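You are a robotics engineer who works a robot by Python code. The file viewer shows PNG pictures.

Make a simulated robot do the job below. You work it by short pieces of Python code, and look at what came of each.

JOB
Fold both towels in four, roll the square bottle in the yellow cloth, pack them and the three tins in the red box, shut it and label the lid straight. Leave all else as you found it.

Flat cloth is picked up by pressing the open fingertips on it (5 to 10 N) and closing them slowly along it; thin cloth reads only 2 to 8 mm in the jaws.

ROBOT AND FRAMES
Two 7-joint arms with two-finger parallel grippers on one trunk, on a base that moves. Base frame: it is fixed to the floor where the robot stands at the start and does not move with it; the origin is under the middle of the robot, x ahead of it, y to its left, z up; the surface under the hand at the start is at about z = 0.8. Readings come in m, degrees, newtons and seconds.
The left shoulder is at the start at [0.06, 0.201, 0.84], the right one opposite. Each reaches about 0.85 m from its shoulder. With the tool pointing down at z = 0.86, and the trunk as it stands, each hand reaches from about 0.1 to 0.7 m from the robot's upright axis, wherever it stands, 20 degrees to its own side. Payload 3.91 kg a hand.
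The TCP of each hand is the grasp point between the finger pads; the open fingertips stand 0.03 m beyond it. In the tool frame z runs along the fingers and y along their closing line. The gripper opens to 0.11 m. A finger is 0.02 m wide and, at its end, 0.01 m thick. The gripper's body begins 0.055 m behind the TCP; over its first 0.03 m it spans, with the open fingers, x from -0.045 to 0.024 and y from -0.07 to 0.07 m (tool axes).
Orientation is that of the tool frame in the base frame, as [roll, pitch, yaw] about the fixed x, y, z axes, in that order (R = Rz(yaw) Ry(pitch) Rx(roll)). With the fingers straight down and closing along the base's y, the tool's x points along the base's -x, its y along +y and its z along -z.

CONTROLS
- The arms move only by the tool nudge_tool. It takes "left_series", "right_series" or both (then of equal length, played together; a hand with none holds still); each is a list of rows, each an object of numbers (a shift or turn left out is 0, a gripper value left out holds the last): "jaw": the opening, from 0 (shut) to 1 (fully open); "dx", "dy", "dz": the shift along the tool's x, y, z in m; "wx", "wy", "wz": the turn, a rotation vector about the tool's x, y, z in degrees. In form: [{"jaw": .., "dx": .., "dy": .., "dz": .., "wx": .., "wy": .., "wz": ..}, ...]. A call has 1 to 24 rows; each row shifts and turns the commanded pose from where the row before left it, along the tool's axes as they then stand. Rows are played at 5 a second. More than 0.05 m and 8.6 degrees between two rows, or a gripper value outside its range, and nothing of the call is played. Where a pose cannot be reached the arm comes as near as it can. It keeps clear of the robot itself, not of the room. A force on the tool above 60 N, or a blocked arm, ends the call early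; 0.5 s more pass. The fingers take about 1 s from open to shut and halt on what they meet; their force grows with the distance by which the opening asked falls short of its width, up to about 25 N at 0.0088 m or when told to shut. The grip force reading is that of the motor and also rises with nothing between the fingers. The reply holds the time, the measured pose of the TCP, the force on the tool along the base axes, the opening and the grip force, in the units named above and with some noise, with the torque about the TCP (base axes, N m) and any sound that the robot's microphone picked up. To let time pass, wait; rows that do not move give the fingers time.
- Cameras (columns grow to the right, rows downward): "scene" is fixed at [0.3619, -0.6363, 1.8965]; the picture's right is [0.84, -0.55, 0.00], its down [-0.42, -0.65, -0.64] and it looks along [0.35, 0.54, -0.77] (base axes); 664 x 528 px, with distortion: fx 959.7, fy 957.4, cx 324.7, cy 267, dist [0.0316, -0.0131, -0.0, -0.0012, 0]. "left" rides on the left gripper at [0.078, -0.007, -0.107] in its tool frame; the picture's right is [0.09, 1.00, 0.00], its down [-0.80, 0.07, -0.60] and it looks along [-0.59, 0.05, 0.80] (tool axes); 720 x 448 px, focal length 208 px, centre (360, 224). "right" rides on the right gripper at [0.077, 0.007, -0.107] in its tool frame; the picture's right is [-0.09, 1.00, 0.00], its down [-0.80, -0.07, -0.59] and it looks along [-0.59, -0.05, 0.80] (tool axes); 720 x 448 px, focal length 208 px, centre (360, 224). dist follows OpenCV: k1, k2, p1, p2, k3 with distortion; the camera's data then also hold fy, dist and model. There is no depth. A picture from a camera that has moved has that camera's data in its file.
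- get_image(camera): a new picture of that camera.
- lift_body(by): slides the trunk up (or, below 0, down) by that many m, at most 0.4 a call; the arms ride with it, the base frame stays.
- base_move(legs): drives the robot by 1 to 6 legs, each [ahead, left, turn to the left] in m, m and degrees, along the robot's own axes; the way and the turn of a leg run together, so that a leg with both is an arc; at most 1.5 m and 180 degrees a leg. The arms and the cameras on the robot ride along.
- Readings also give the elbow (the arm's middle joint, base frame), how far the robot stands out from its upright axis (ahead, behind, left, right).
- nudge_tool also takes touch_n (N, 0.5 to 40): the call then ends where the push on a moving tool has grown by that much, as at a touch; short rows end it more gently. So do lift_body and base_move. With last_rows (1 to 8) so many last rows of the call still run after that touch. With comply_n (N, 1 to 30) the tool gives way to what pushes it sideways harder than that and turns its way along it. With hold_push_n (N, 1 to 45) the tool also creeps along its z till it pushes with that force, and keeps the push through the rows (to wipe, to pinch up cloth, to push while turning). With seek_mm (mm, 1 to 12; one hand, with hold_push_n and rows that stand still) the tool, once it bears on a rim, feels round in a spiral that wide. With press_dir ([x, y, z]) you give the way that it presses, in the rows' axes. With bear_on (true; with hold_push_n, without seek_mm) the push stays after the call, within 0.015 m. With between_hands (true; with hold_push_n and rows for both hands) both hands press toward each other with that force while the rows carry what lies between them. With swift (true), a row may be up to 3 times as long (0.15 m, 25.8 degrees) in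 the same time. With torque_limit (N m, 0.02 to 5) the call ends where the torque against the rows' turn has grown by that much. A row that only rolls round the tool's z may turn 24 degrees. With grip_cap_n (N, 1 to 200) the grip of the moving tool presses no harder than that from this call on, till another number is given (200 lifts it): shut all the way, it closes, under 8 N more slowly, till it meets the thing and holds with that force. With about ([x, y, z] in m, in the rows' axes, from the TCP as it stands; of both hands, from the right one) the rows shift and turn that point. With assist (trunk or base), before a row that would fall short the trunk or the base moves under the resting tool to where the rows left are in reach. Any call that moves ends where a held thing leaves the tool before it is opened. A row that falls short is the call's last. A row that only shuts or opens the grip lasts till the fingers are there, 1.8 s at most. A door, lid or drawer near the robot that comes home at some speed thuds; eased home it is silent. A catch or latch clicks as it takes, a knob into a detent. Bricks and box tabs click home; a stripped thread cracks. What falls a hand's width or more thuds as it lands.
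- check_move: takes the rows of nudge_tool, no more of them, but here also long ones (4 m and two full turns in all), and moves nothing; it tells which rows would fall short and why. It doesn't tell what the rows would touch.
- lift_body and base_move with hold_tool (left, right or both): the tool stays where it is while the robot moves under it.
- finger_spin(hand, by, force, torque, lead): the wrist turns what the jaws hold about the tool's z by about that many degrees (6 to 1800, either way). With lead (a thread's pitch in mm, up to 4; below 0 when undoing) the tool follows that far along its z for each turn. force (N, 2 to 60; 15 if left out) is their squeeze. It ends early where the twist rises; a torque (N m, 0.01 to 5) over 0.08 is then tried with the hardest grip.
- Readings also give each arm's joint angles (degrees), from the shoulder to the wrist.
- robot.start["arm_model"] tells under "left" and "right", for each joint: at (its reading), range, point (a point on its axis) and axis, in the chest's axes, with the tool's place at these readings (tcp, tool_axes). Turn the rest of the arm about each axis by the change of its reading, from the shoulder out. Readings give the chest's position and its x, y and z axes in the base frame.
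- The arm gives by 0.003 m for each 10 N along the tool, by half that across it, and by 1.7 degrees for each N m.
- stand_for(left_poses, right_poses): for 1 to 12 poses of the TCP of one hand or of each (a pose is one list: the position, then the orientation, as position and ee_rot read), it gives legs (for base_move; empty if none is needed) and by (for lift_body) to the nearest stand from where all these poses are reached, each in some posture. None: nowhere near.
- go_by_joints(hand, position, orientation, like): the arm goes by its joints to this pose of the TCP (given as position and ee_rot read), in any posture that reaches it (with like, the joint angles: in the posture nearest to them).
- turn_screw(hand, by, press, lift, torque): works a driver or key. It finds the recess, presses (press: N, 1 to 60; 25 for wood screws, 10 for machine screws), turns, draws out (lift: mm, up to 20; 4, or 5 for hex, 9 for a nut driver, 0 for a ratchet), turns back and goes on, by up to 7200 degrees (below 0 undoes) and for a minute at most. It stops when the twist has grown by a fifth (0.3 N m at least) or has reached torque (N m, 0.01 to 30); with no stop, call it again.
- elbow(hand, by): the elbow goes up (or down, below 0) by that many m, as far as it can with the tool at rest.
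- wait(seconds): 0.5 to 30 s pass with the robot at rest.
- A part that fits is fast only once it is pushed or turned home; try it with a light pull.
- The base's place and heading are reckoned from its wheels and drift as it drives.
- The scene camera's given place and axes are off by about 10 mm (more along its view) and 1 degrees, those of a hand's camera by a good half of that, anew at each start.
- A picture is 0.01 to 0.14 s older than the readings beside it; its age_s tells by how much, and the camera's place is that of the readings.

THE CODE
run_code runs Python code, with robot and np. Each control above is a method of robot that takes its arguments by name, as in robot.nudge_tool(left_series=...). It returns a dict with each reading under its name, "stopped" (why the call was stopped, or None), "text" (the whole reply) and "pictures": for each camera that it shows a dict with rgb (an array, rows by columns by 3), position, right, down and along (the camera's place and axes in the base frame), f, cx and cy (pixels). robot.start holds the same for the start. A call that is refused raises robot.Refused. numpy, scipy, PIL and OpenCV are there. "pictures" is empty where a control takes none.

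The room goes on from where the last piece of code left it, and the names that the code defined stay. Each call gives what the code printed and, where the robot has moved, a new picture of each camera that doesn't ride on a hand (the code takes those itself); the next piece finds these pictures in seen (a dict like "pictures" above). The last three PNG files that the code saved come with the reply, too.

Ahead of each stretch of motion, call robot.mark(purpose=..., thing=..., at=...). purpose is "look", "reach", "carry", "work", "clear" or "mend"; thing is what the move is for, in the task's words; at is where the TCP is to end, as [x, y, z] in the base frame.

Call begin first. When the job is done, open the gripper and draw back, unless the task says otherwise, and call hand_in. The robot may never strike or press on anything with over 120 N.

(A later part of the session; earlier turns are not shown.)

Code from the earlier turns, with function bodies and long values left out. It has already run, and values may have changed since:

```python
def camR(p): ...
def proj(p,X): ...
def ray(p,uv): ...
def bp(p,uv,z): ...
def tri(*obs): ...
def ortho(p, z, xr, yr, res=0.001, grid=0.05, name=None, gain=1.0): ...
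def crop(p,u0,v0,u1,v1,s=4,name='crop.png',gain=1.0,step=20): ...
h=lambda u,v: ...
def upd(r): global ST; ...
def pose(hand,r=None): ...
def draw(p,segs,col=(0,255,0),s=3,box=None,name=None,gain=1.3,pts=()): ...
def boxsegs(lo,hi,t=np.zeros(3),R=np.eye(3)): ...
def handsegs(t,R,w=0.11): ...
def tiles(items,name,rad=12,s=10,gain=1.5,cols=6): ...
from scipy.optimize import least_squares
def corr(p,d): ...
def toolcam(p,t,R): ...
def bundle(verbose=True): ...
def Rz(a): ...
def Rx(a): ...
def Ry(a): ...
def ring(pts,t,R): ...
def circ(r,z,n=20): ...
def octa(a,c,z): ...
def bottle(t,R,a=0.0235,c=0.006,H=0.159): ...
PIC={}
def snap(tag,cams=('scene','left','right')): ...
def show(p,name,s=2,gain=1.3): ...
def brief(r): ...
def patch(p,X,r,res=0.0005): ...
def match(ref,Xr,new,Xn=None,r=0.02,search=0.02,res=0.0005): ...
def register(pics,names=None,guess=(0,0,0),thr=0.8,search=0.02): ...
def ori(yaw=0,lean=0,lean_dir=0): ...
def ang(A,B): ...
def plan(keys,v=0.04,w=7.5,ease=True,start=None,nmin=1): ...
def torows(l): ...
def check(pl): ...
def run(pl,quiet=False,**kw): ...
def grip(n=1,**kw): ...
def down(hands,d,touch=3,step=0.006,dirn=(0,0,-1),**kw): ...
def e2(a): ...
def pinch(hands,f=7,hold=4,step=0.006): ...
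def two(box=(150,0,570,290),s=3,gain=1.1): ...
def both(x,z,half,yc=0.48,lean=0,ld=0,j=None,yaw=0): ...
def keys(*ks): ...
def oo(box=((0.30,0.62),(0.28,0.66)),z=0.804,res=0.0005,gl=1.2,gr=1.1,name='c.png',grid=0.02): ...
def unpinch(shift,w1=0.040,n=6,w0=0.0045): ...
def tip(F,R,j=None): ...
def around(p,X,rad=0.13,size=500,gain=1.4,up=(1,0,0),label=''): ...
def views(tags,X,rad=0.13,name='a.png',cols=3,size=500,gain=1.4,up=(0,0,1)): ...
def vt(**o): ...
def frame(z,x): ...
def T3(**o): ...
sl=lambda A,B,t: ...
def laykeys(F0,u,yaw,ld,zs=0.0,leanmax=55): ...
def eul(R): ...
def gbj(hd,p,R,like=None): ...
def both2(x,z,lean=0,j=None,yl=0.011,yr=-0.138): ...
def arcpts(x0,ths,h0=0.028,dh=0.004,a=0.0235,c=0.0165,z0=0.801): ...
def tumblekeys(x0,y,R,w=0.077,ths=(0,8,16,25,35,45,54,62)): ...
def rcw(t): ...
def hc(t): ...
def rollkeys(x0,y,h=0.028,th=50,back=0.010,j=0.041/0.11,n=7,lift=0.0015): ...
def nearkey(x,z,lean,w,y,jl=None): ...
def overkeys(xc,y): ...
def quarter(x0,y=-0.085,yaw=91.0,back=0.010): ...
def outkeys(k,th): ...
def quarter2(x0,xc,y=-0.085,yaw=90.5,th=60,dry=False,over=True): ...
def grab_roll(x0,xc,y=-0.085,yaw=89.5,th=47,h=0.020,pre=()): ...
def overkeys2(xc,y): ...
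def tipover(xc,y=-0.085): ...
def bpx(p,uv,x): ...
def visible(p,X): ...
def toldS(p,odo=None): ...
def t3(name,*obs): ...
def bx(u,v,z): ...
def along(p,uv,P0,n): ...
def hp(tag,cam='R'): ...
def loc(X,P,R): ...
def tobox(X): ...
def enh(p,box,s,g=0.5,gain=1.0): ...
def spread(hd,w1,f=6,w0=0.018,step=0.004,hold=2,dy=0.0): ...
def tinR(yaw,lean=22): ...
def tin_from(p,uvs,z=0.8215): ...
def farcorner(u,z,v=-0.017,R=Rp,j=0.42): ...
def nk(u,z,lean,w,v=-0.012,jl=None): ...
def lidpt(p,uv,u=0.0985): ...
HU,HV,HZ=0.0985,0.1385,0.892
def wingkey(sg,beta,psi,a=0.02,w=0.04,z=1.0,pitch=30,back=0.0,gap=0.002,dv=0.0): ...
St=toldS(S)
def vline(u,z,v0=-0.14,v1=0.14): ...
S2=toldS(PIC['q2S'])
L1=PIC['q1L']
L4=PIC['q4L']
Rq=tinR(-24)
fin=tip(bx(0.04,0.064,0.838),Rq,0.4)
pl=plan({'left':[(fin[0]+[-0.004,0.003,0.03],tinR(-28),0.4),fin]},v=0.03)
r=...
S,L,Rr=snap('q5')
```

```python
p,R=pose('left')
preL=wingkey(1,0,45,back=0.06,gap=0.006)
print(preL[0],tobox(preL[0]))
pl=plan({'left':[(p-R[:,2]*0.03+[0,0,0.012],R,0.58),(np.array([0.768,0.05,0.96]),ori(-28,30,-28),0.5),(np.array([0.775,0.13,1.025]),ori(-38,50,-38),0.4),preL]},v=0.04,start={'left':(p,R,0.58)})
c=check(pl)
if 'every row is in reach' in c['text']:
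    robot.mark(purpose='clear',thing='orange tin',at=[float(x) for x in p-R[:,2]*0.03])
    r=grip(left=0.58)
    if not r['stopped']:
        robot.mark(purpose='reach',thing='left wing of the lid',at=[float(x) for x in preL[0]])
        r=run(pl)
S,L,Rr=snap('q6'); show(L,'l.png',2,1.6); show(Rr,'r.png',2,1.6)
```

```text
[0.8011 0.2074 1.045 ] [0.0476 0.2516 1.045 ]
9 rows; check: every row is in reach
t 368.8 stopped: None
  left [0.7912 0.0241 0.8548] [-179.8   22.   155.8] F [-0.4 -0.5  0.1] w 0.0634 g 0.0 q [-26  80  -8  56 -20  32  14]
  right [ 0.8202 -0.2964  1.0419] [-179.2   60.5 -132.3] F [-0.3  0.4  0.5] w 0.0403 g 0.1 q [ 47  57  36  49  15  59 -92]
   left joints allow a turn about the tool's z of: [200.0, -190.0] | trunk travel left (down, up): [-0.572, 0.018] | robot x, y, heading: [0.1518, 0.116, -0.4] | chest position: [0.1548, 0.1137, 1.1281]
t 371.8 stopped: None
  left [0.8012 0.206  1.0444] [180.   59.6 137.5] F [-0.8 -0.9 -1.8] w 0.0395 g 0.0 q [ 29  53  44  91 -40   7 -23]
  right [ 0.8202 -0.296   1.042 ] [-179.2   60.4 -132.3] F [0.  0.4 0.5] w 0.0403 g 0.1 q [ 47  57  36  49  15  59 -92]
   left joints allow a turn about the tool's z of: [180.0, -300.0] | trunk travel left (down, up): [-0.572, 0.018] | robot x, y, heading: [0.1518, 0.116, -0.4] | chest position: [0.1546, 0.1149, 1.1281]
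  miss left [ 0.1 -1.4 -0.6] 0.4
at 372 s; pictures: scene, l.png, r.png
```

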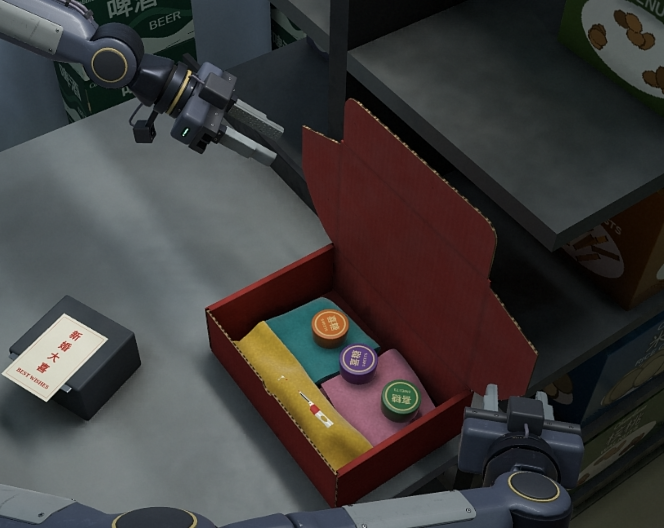

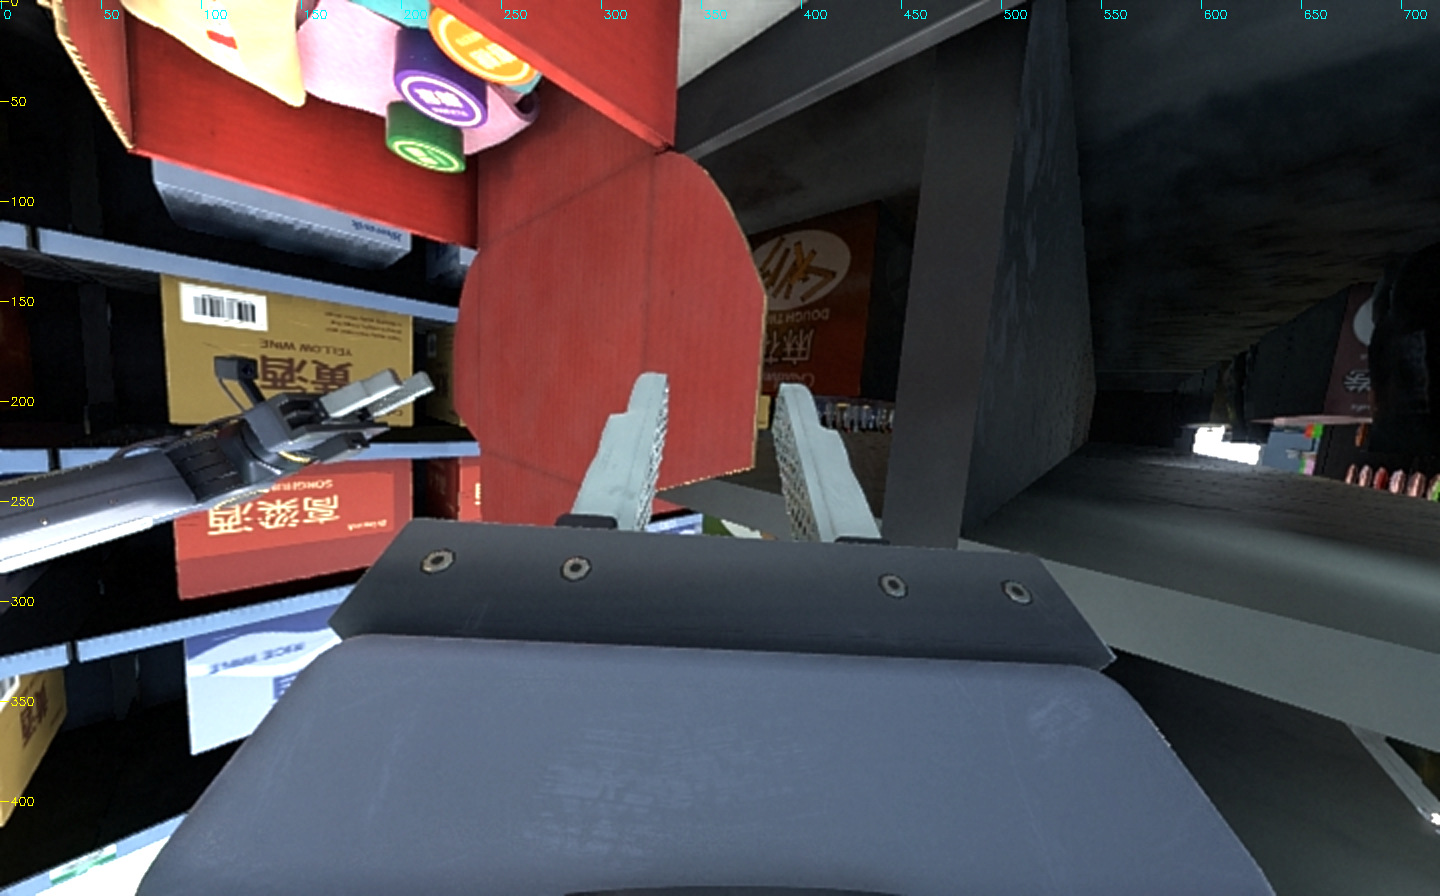

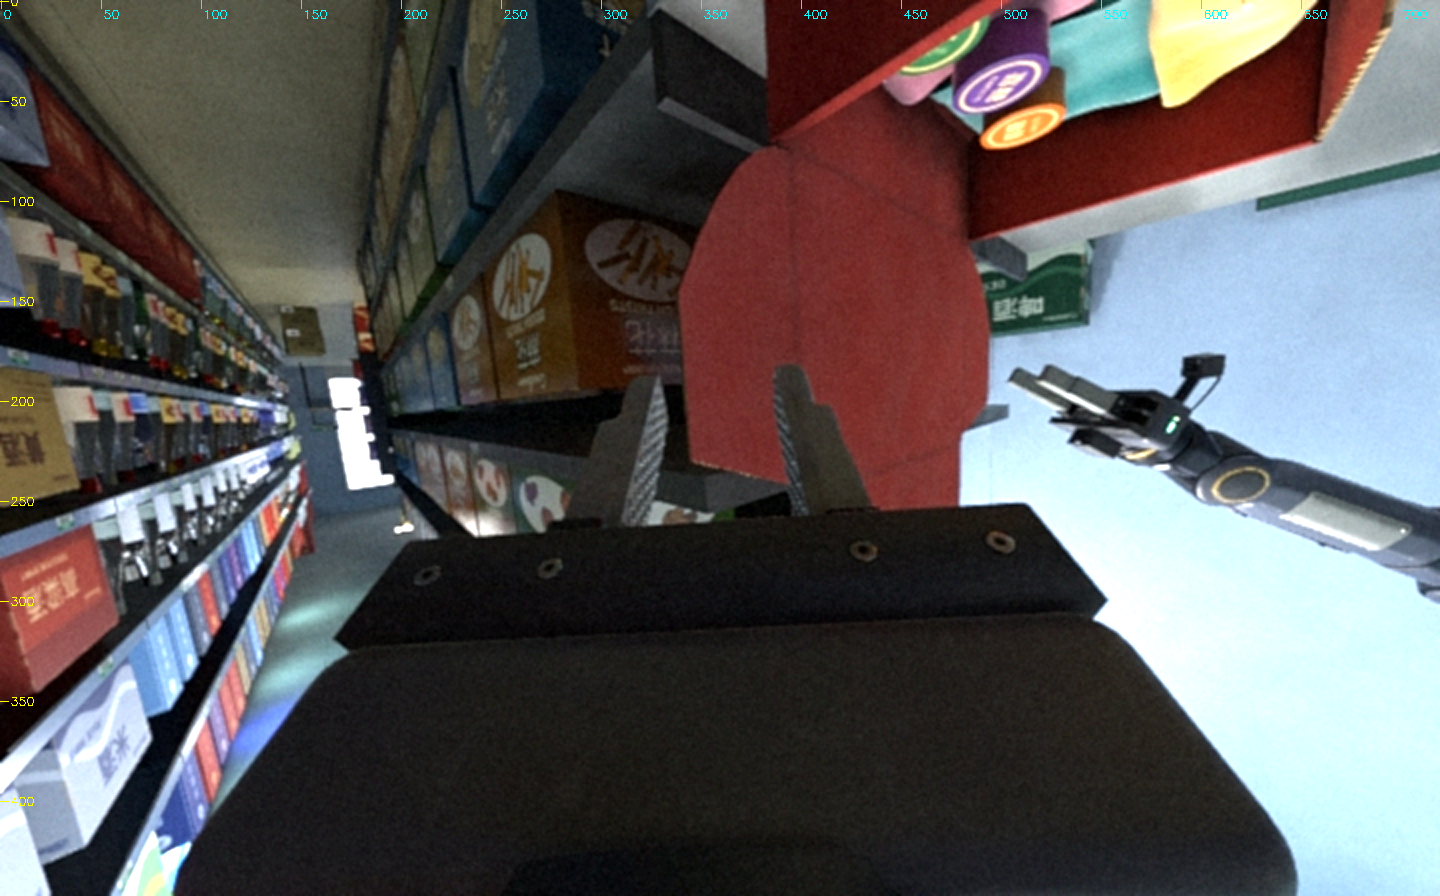

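```python
St=toldS(S)
print(tobox(t3('Lwing',(L,(376.3,233.5)),(St,(303.3,125.7)))))
print(tobox(t3('Rwing',(Rr,(345.5,230.5)),(St,(537.5,353)))))
print(tobox(lidpt(L,np.array([383,148.]))) if False else lidpt(L,np.array([383,148.])), lidpt(Rr,np.array([339.5,146.])))
print(lidpt(L,np.array([376.3,233.5])), lidpt(Rr,np.array([345.5,230.5])))
print('creases',lidpt(L,np.array([326.,100])),lidpt(L,np.array([323.,170])),lidpt(Rr,np.array([396.,100])),lidpt(Rr,np.array([398.,170])))
print(HU,HV,HZ)
crop(L,220,60,400,270,s=5,name='a.png',gain=1.5)
crop(Rr,320,60,500,270,s=5,name='b.png',gain=2.0)
crop(St,280,80,560,410,s=3,name='c.png',gain=1.8)
```

```text
Lwing [0.858  0.1769 1.0559] [[np.float64(-0.7), np.float64(-1.0)], [np.float64(-0.1), np.float64(-0.8)]]
[0.1032 0.2187 1.0559]
Rwing [ 0.8739 -0.2634  1.0581] [[np.float64(-1.4), np.float64(0.2)], [np.float64(-1.2), np.float64(-0.3)]]
[ 0.0998 -0.222   1.0581]
[0.0985 0.2231 0.9824] [ 0.0985 -0.2201  0.983 ]
[0.0985 0.2231 1.0558] [ 0.0985 -0.2214  1.0579]
creases [0.0985 0.1409 0.9222] [0.0985 0.1418 0.9965] [ 0.0985 -0.1367  0.9258] [ 0.0985 -0.1392  1.0013]
0.0985 0.1385 0.892
at 372 s; pictures: a.png, b.png, c.png
```

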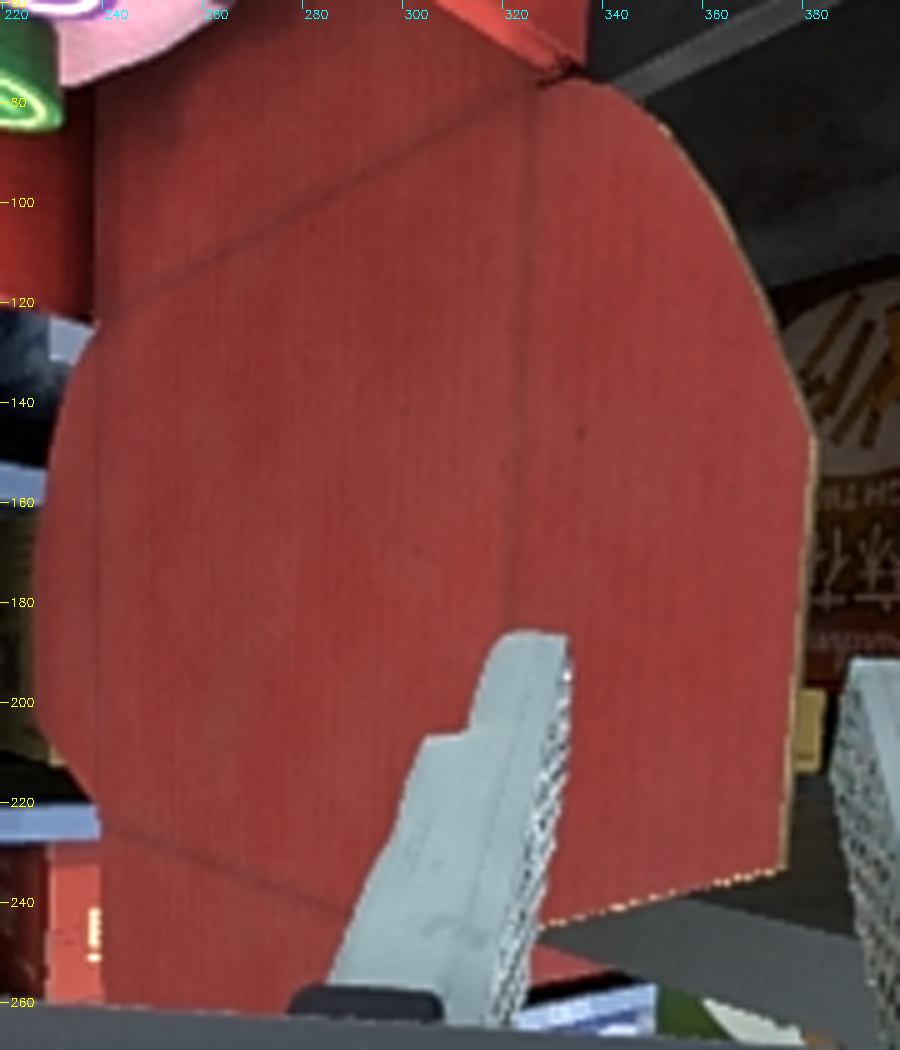

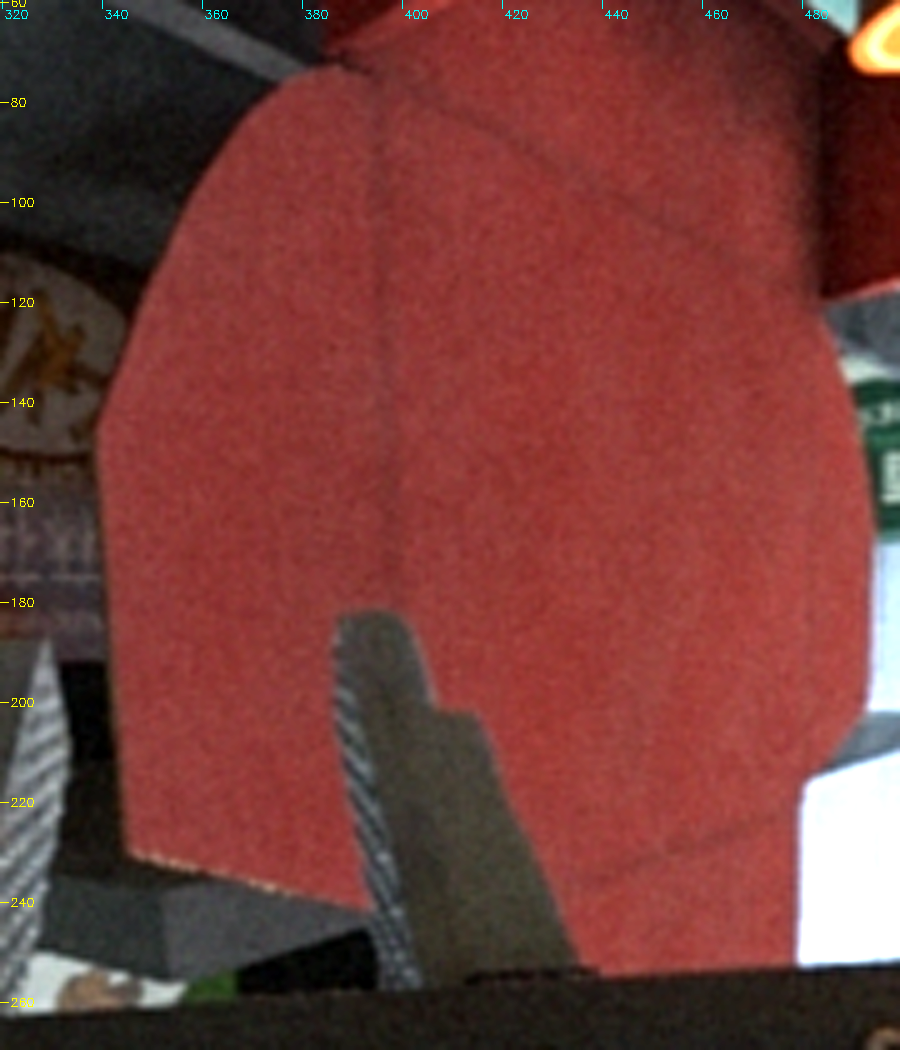

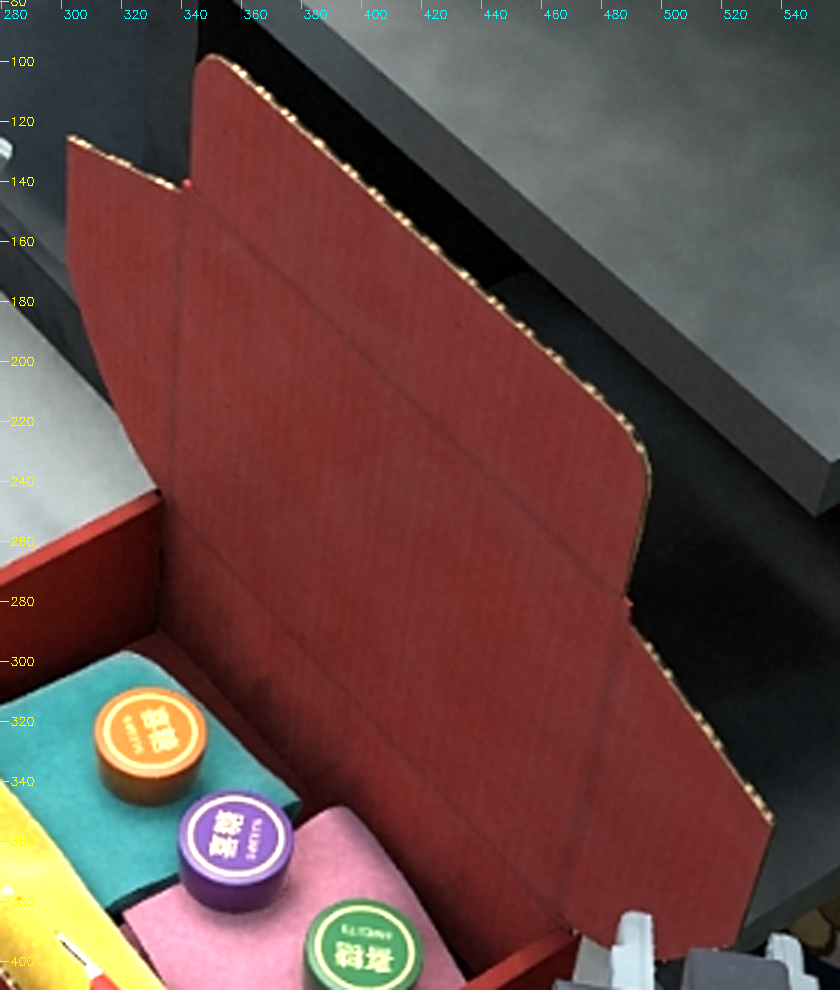

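```python
def WK(beta,psi,**kw): return {'left':wingkey(1,beta,psi,dv=0.001,**kw),'right':wingkey(-1,beta,psi,**kw)}
ks=[WK(0,45,gap=0.006,z=0.995),WK(15,45,gap=0.001,z=0.995),WK(30,42,gap=0.001,z=0.995),WK(45,37,gap=0.001,z=0.995)]
ks2=[WK(60,30,gap=0.001,z=0.995),WK(80,20,gap=0.001,z=0.995),WK(103,10,gap=0.001,z=0.995)]
c=check(plan(keys(*(ks+ks2)),v=0.015,w=5))
pl=plan(keys(*ks),v=0.014,w=5)
if 'every row is in reach' in c['text']:
    robot.mark(purpose='work',thing='wings of the lid',at=[float(x) for x in ks2[-1]['right'][0]])
    r=run(pl)
S,L,Rr=snap('q7'); show(L,'l.png',2,1.6); show(Rr,'r.png',2,1.6)
```

```text
16 rows; check: every row is in reach
t 374.4 stopped: None
  left [0.7814 0.1425 1.0102] [179.8  60.1 145.5] F [-1.6  1.6 -1. ] w 0.04 g 1.8 q [ -1  49  10  98 -21 -17 -16]
  right [ 0.796  -0.2312  1.0099] [-179.7   60.1 -140.1] F [ 0.8 -3.   0. ] w 0.0409 g 1.5 q [ 51  52  40  76  19  33 -94]
   left joints allow a turn about the tool's z of: [270.0, -340.0] | right joints allow a turn about the tool's z of: [290.0, -120.0] | trunk travel left (down, up): [-0.572, 0.018] | robot x, y, heading: [0.1518, 0.116, -0.3] | chest position: [0.1545, 0.1144, 1.1281]
  miss left [0.7 1.7 0.2] 0.2
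  miss right [-0.8 -1.5 -0.1] 0.2
at 375 s; pictures: scene, l.png, r.png
```

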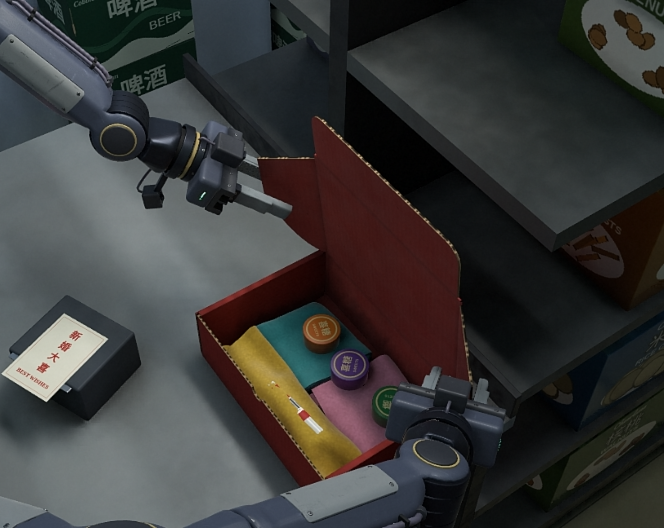

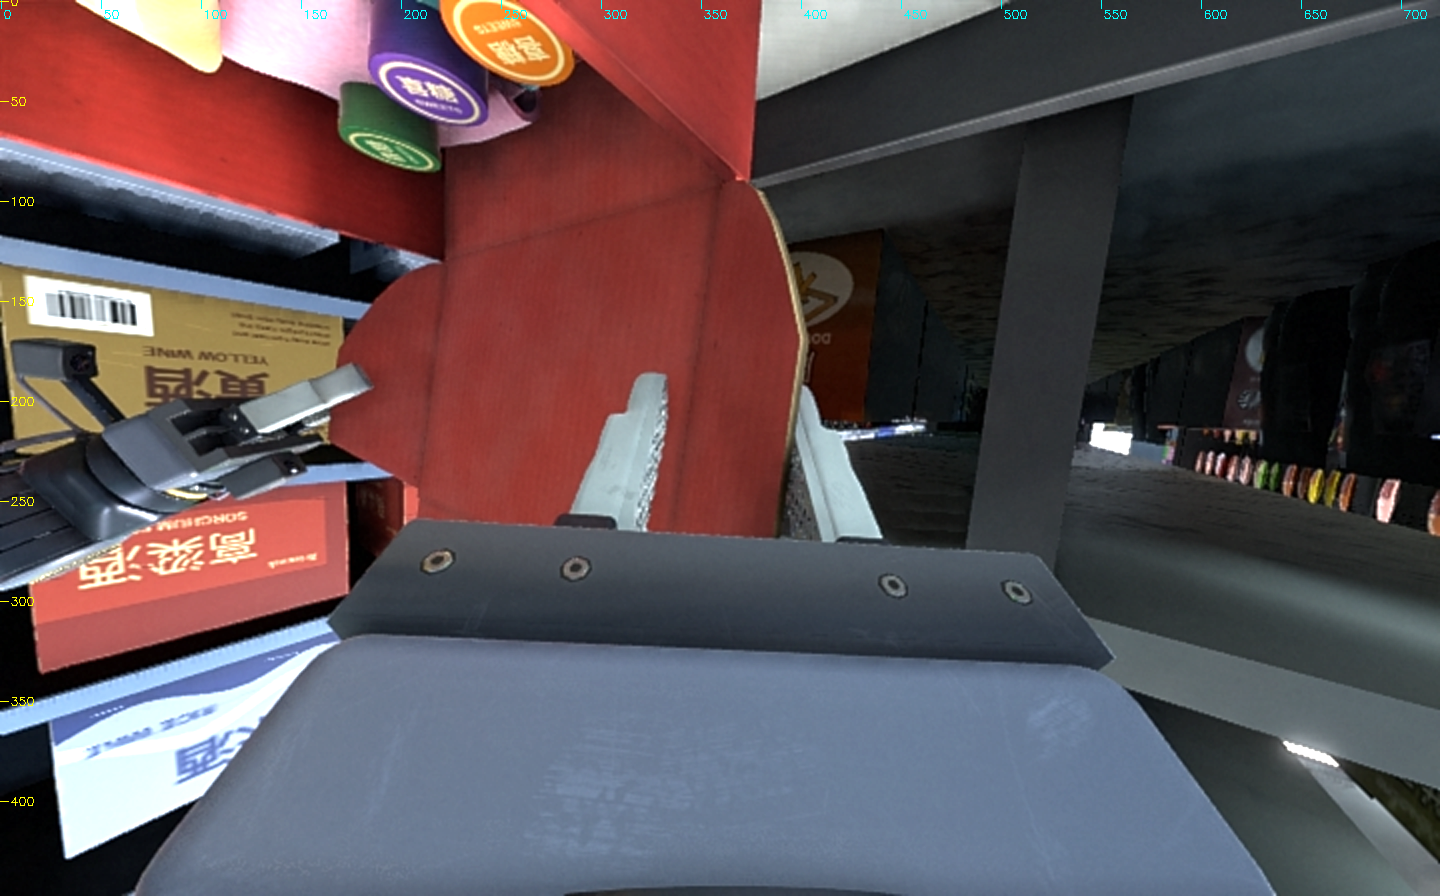

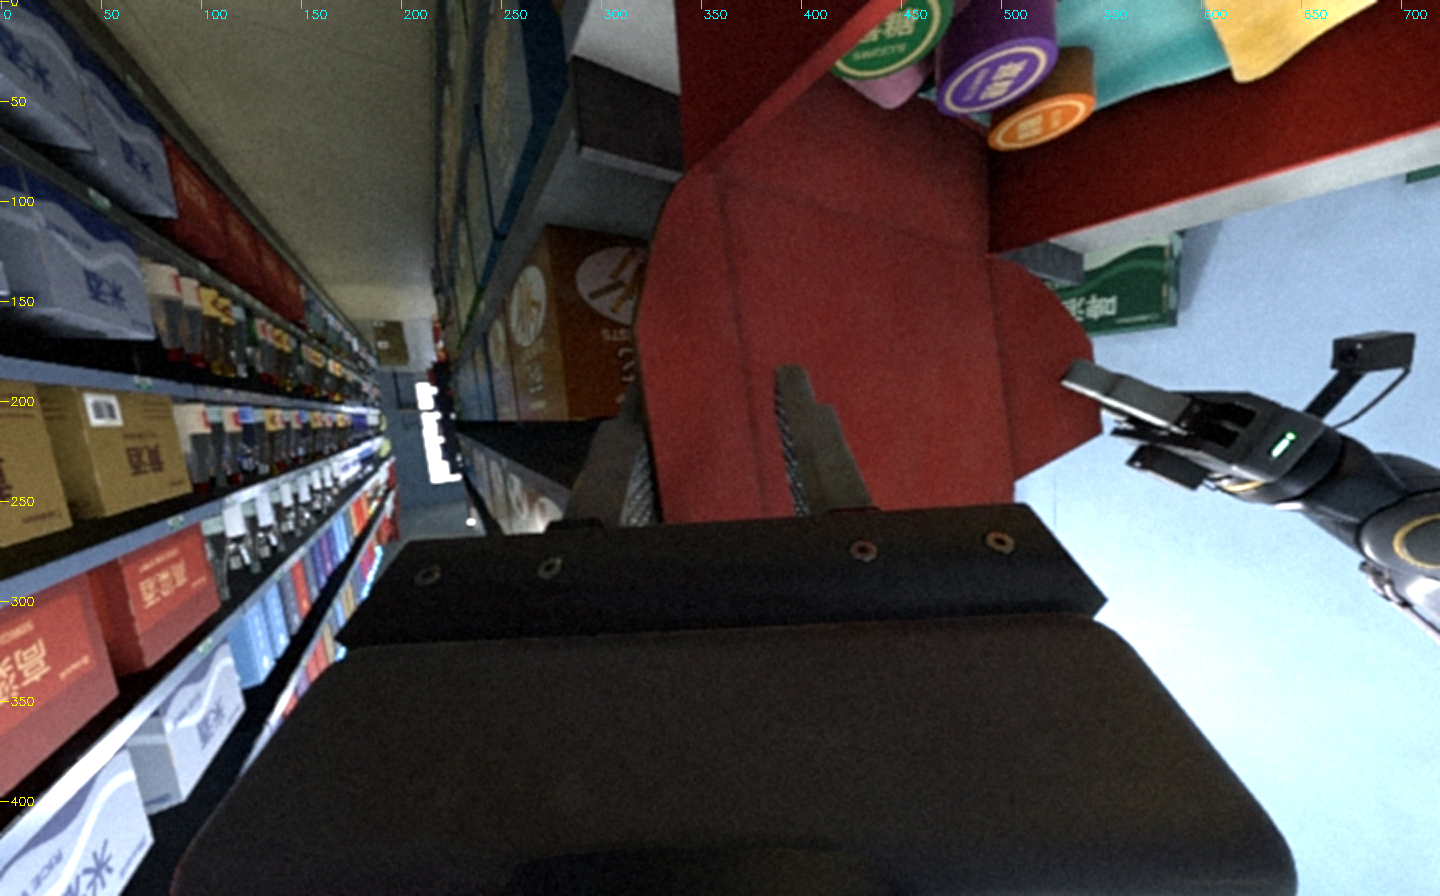

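```python
BS=dict(x=0.7645,y=-0.046,yaw=2.5,al=0,bl=0,br=0,ga=0)
LL=0.199; FLN=0.076; WD=0.083
def B3(b,u,v,z): return Rz(b['yaw'])@np.array([u,v,0.])+[b['x'],b['y'],z]
def Lp(b,s,v,d=0):
    a=np.radians(b['al']); return B3(b,HU-s*np.sin(a)-d*np.cos(a),v,HZ+s*np.cos(a)-d*np.sin(a))
def Wp(b,sg,s,w):
    be=np.radians(b['bl' if sg>0 else 'br']); return Lp(b,s,sg*(HV+w*np.cos(be)),w*np.sin(be))
def Fp(b,f,v):
    g=np.radians(b['ga']); return Lp(b,LL+f*np.cos(g),v,f*np.sin(g))
WO=[(0.002,0),(0.006,0.018),(0.022,0.04),(0.05,0.062),(0.09,WD),(0.165,WD),(0.195,0)]
FO=[(0,0.135),(0.055,0.128),(0.07,0.12),(FLN,0.105)]
def model(b):
    s=[]
    def poly(ps): s.extend(zip(ps[:-1],ps[1:]))
    cs=[(-0.102,0.149),(0.102,0.149),(0.102,-0.149),(-0.102,-0.149),(-0.102,0.149)]
    poly([B3(b,u,v,0.892) for u,v in cs]); poly([B3(b,u,v,0.80) for u,v in cs])
    for u,v in cs[:4]: s.append((B3(b,u,v,0.8),B3(b,u,v,0.892)))
    poly([Lp(b,0,HV),Lp(b,LL,HV),Lp(b,LL,-HV),Lp(b,0,-HV)])
    for sg in(1,-1): poly([Wp(b,sg,*q) for q in WO])
    poly([Fp(b,f,v) for f,v in FO]+[Fp(b,f,-v) for f,v in FO[::-1]])
    return s
MP=dict(FL=lambda b:B3(b,-0.102,0.149,0.892),FR=lambda b:B3(b,-0.102,-0.149,0.892),BL=lambda b:B3(b,0.1,0.149,0.892),BR=lambda b:B3(b,0.1,-0.149,0.892),
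        FLb=lambda b:B3(b,-0.102,0.149,0.8),
        LL=lambda b:Lp(b,LL,HV),LR=lambda b:Lp(b,LL,-HV),WL=lambda b:Wp(b,1,0.165,WD),WR=lambda b:Wp(b,-1,0.165,WD),WL2=lambda b:Wp(b,1,0.09,WD),WR2=lambda b:Wp(b,-1,0.09,WD))
def fitbox(b,obs,free):
    def res(x):
        c=dict(b); c.update(zip(free,x)); return np.concatenate([proj(p,(MP[k](c) if isinstance(k,str) else k(c))).ravel()-np.array(uv,float) for p,k,uv in obs])
    s=least_squares(res,[b[k] for k in free],x_scale=[0.001 if k in('x','y') else 1 for k in free]); c=dict(b); c.update(zip(free,[float(v) for v in s.x]))
    print({k:round(v,4) for k,v in c.items()},s.fun.round(1)); return c
S6=toldS(PIC['q6S'])
draw(S6,model(BS),s=3,box=(180,80,560,520),name='a.png',gain=1.6)
St=toldS(S)
crop(St,180,80,560,520,s=3,name='b.png',gain=1.8)
```

```text
at 375 s; pictures: a.png, b.png
```

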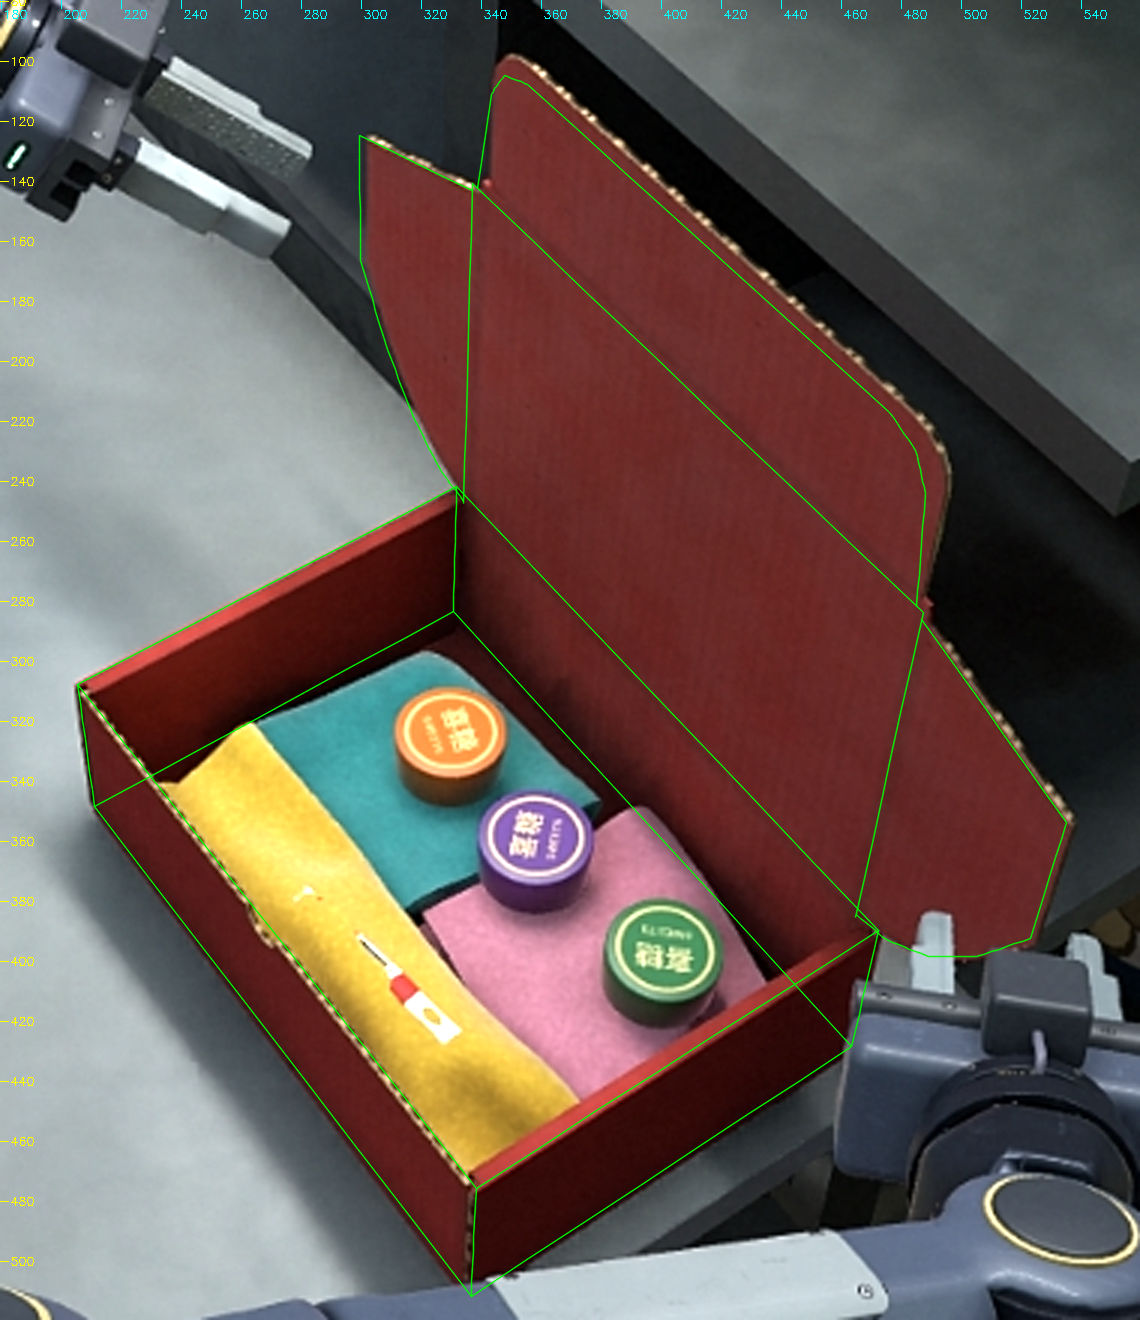

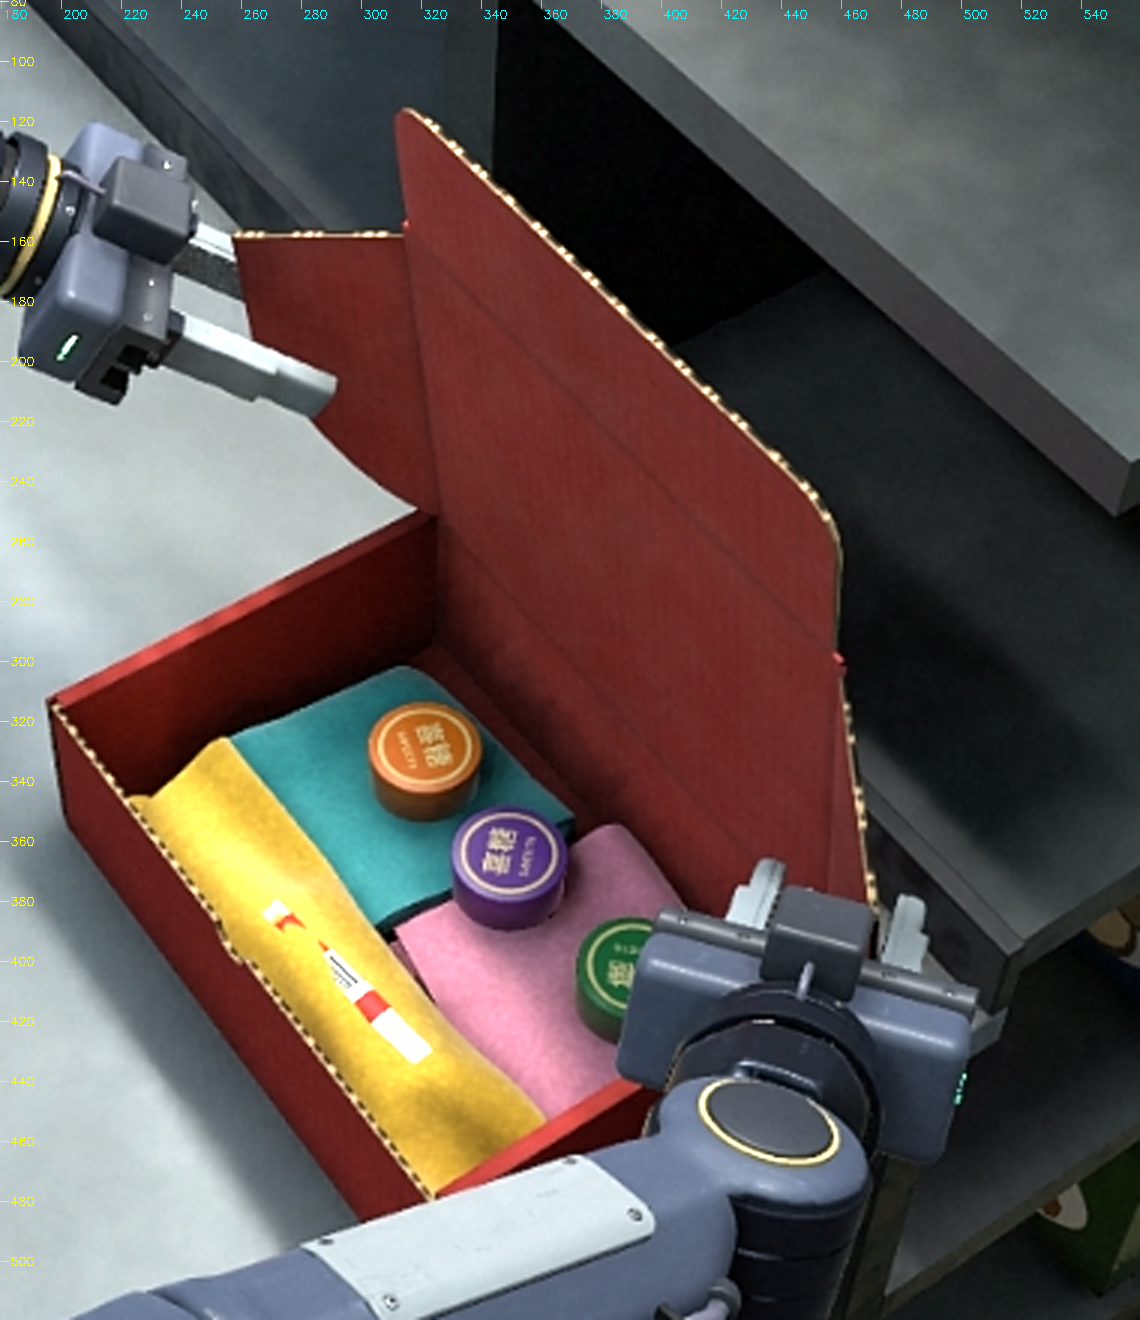

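```python
for u in (0.0985,0.1005,0.102):
    print(u,[lidpt(S6,np.array(uv,float),u).round(4)[1:] for uv in [(341.5,140.5),(489,281),(360,104),(480,211.5),(303.3,125.7),(537.5,353),(400,196),(400,321)]])
crop(S6,330,90,510,300,s=5,name='a.png',gain=2.0)
crop(L,200,60,420,270,s=5,name='b.png',gain=1.5)
crop(Rr,300,60,570,270,s=4,name='c.png',gain=2.0)
```

```text
0.0985 [array([0.1292, 1.098 ]), array([-0.1403,  1.0972]), array([0.0967, 1.178 ]), array([-0.1091,  1.1786]), array([0.2117, 1.0618]), array([-0.2244,  1.0614]), array([0.014, 1.098]), array([-0.0105,  0.8842])]
0.1005 [array([0.1318, 1.095 ]), array([-0.1387,  1.0942]), array([0.0992, 1.1753]), array([-0.1074,  1.1759]), array([0.2146, 1.0587]), array([-0.2231,  1.0583]), array([0.0162, 1.095 ]), array([-0.0084,  0.8804])]
0.102 [array([0.1338, 1.0927]), array([-0.1375,  1.0919]), array([0.1011, 1.1732]), array([-0.1061,  1.1739]), array([0.2168, 1.0564]), array([-0.2221,  1.0559]), array([0.0178, 1.0928]), array([-0.0069,  0.8776])]
at 375 s; pictures: a.png, b.png, c.png
```

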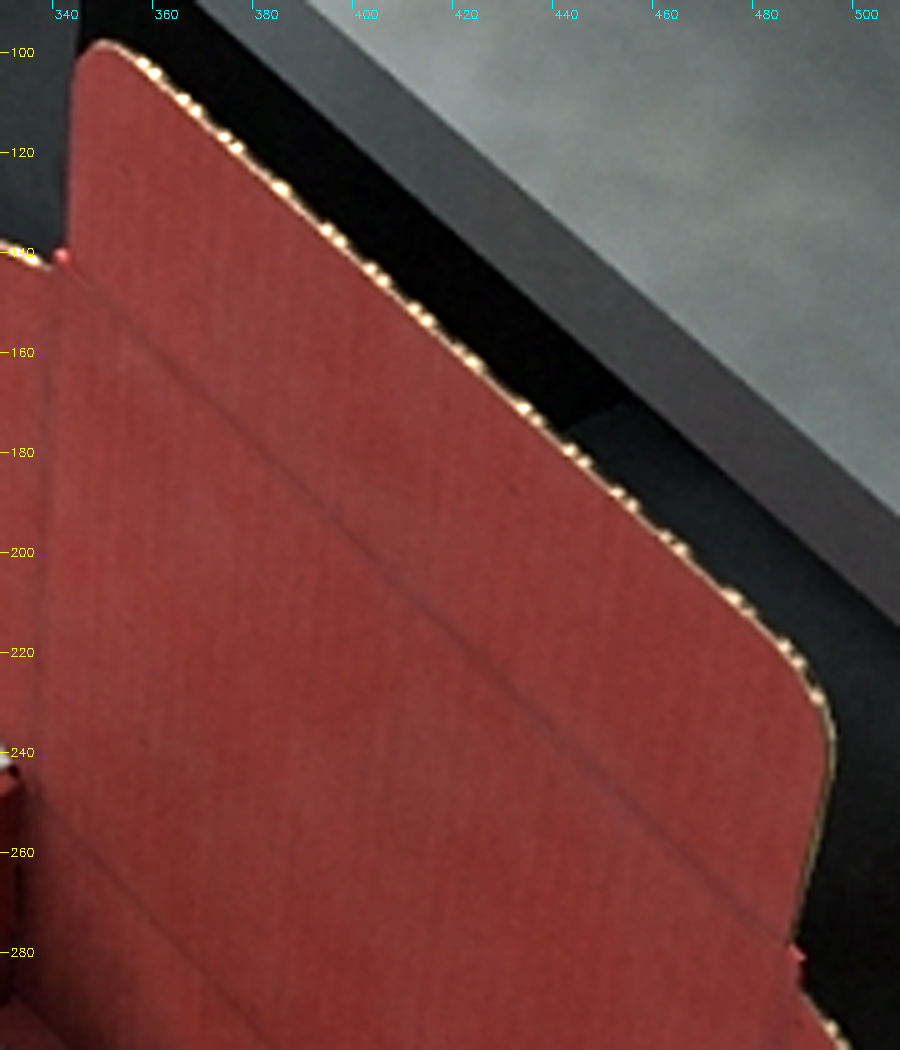

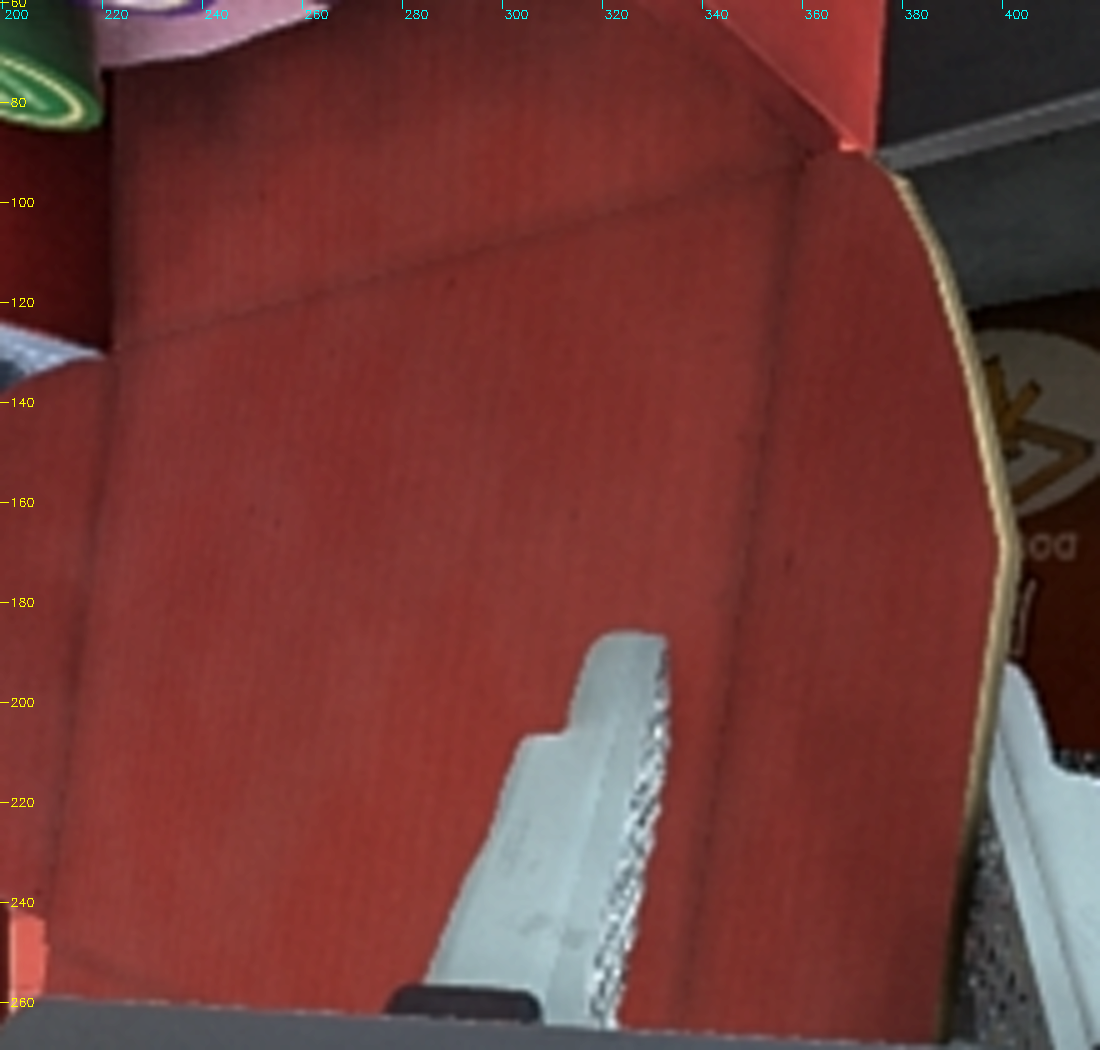

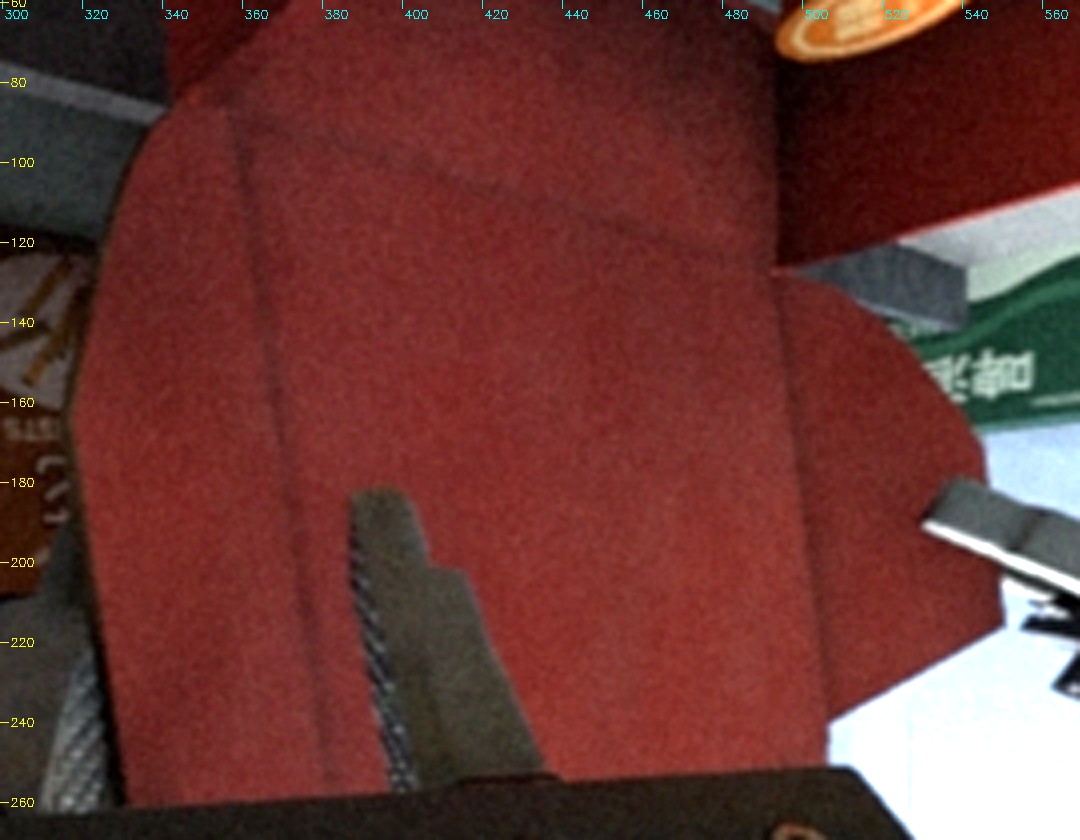

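```python
HU=0.1012; LL=0.200; FLN=0.081; WD=0.082
FO=[(0,0.135),(0.06,0.129),(0.075,0.12),(FLN,0.105)]
MP.update(LL=lambda b:Lp(b,LL,0.136),LR=lambda b:Lp(b,LL,-0.136))
L6,R6=PIC['q6L'],PIC['q6R']
b6=fitbox(BS,[(S6,'FL',(205.5,307.5)),(S6,'FR',(336.5,474)),(S6,'LL',(341.5,140.5)),(S6,'LR',(489,281)),(S6,'WL',(303.3,125.7)),(S6,'WR',(537.5,353)),(L6,'WL',(376.3,233.5)),(L6,'WL2',(383,148)),(R6,'WR',(345.5,230.5)),(R6,'WR2',(339.5,146))],['x','y','yaw','al'])
b7=fitbox(BS,[(St,'FL',(196.3,313)),(St,'FR',(324,478.5)),(St,'LL',(315,154.5)),(St,'LR',(459,299)),(St,'WL',(258,158)),(L,'WL2',(401.5,169)),(L,'WR',(165,221)),(Rr,'WR2',(317,163)),(Rr,'WL',(550,215.5)),(Rr,'WL2',(545,172))],['x','y','yaw','al','bl','br'])
def over(b,tag,box=(150,80,560,528)):
    draw(toldS(PIC[tag+'S']),model(b),s=3,box=box,name='a.png',gain=1.6)
    draw(PIC[tag+'L'],model(b),s=2,name='b.png',gain=1.5); draw(PIC[tag+'R'],model(b),s=2,name='c.png',gain=1.7)
over(b7,'q7')
```

```text
{'x': 0.7639, 'y': -0.046, 'yaw': 2.103, 'al': -0.3918, 'bl': 0, 'br': 0, 'ga': 0} [-0.3 -0.5  0.1  1.6 -0.1 -0.5 -1.1 -0.1 -0.5 -2.  -1.7 -0.4  0.2  0.4
 -0.2  1.2 -1.1 -1.1 -1.9 -1. ]
{'x': 0.7512, 'y': -0.0454, 'yaw': 1.7468, 'al': 7.2842, 'bl': 34.046, 'br': 32.6558, 'ga': 0} [ 0.5 -2.8  2.   2.1  0.2 -1.7 -0.3 -1.  -0.9 -1.   0.1  1.8 -2.8  0.
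 -0.7  1.3  1.4 -0.6  0.4 -1. ]
at 375 s; pictures: a.png, b.png, c.png
```

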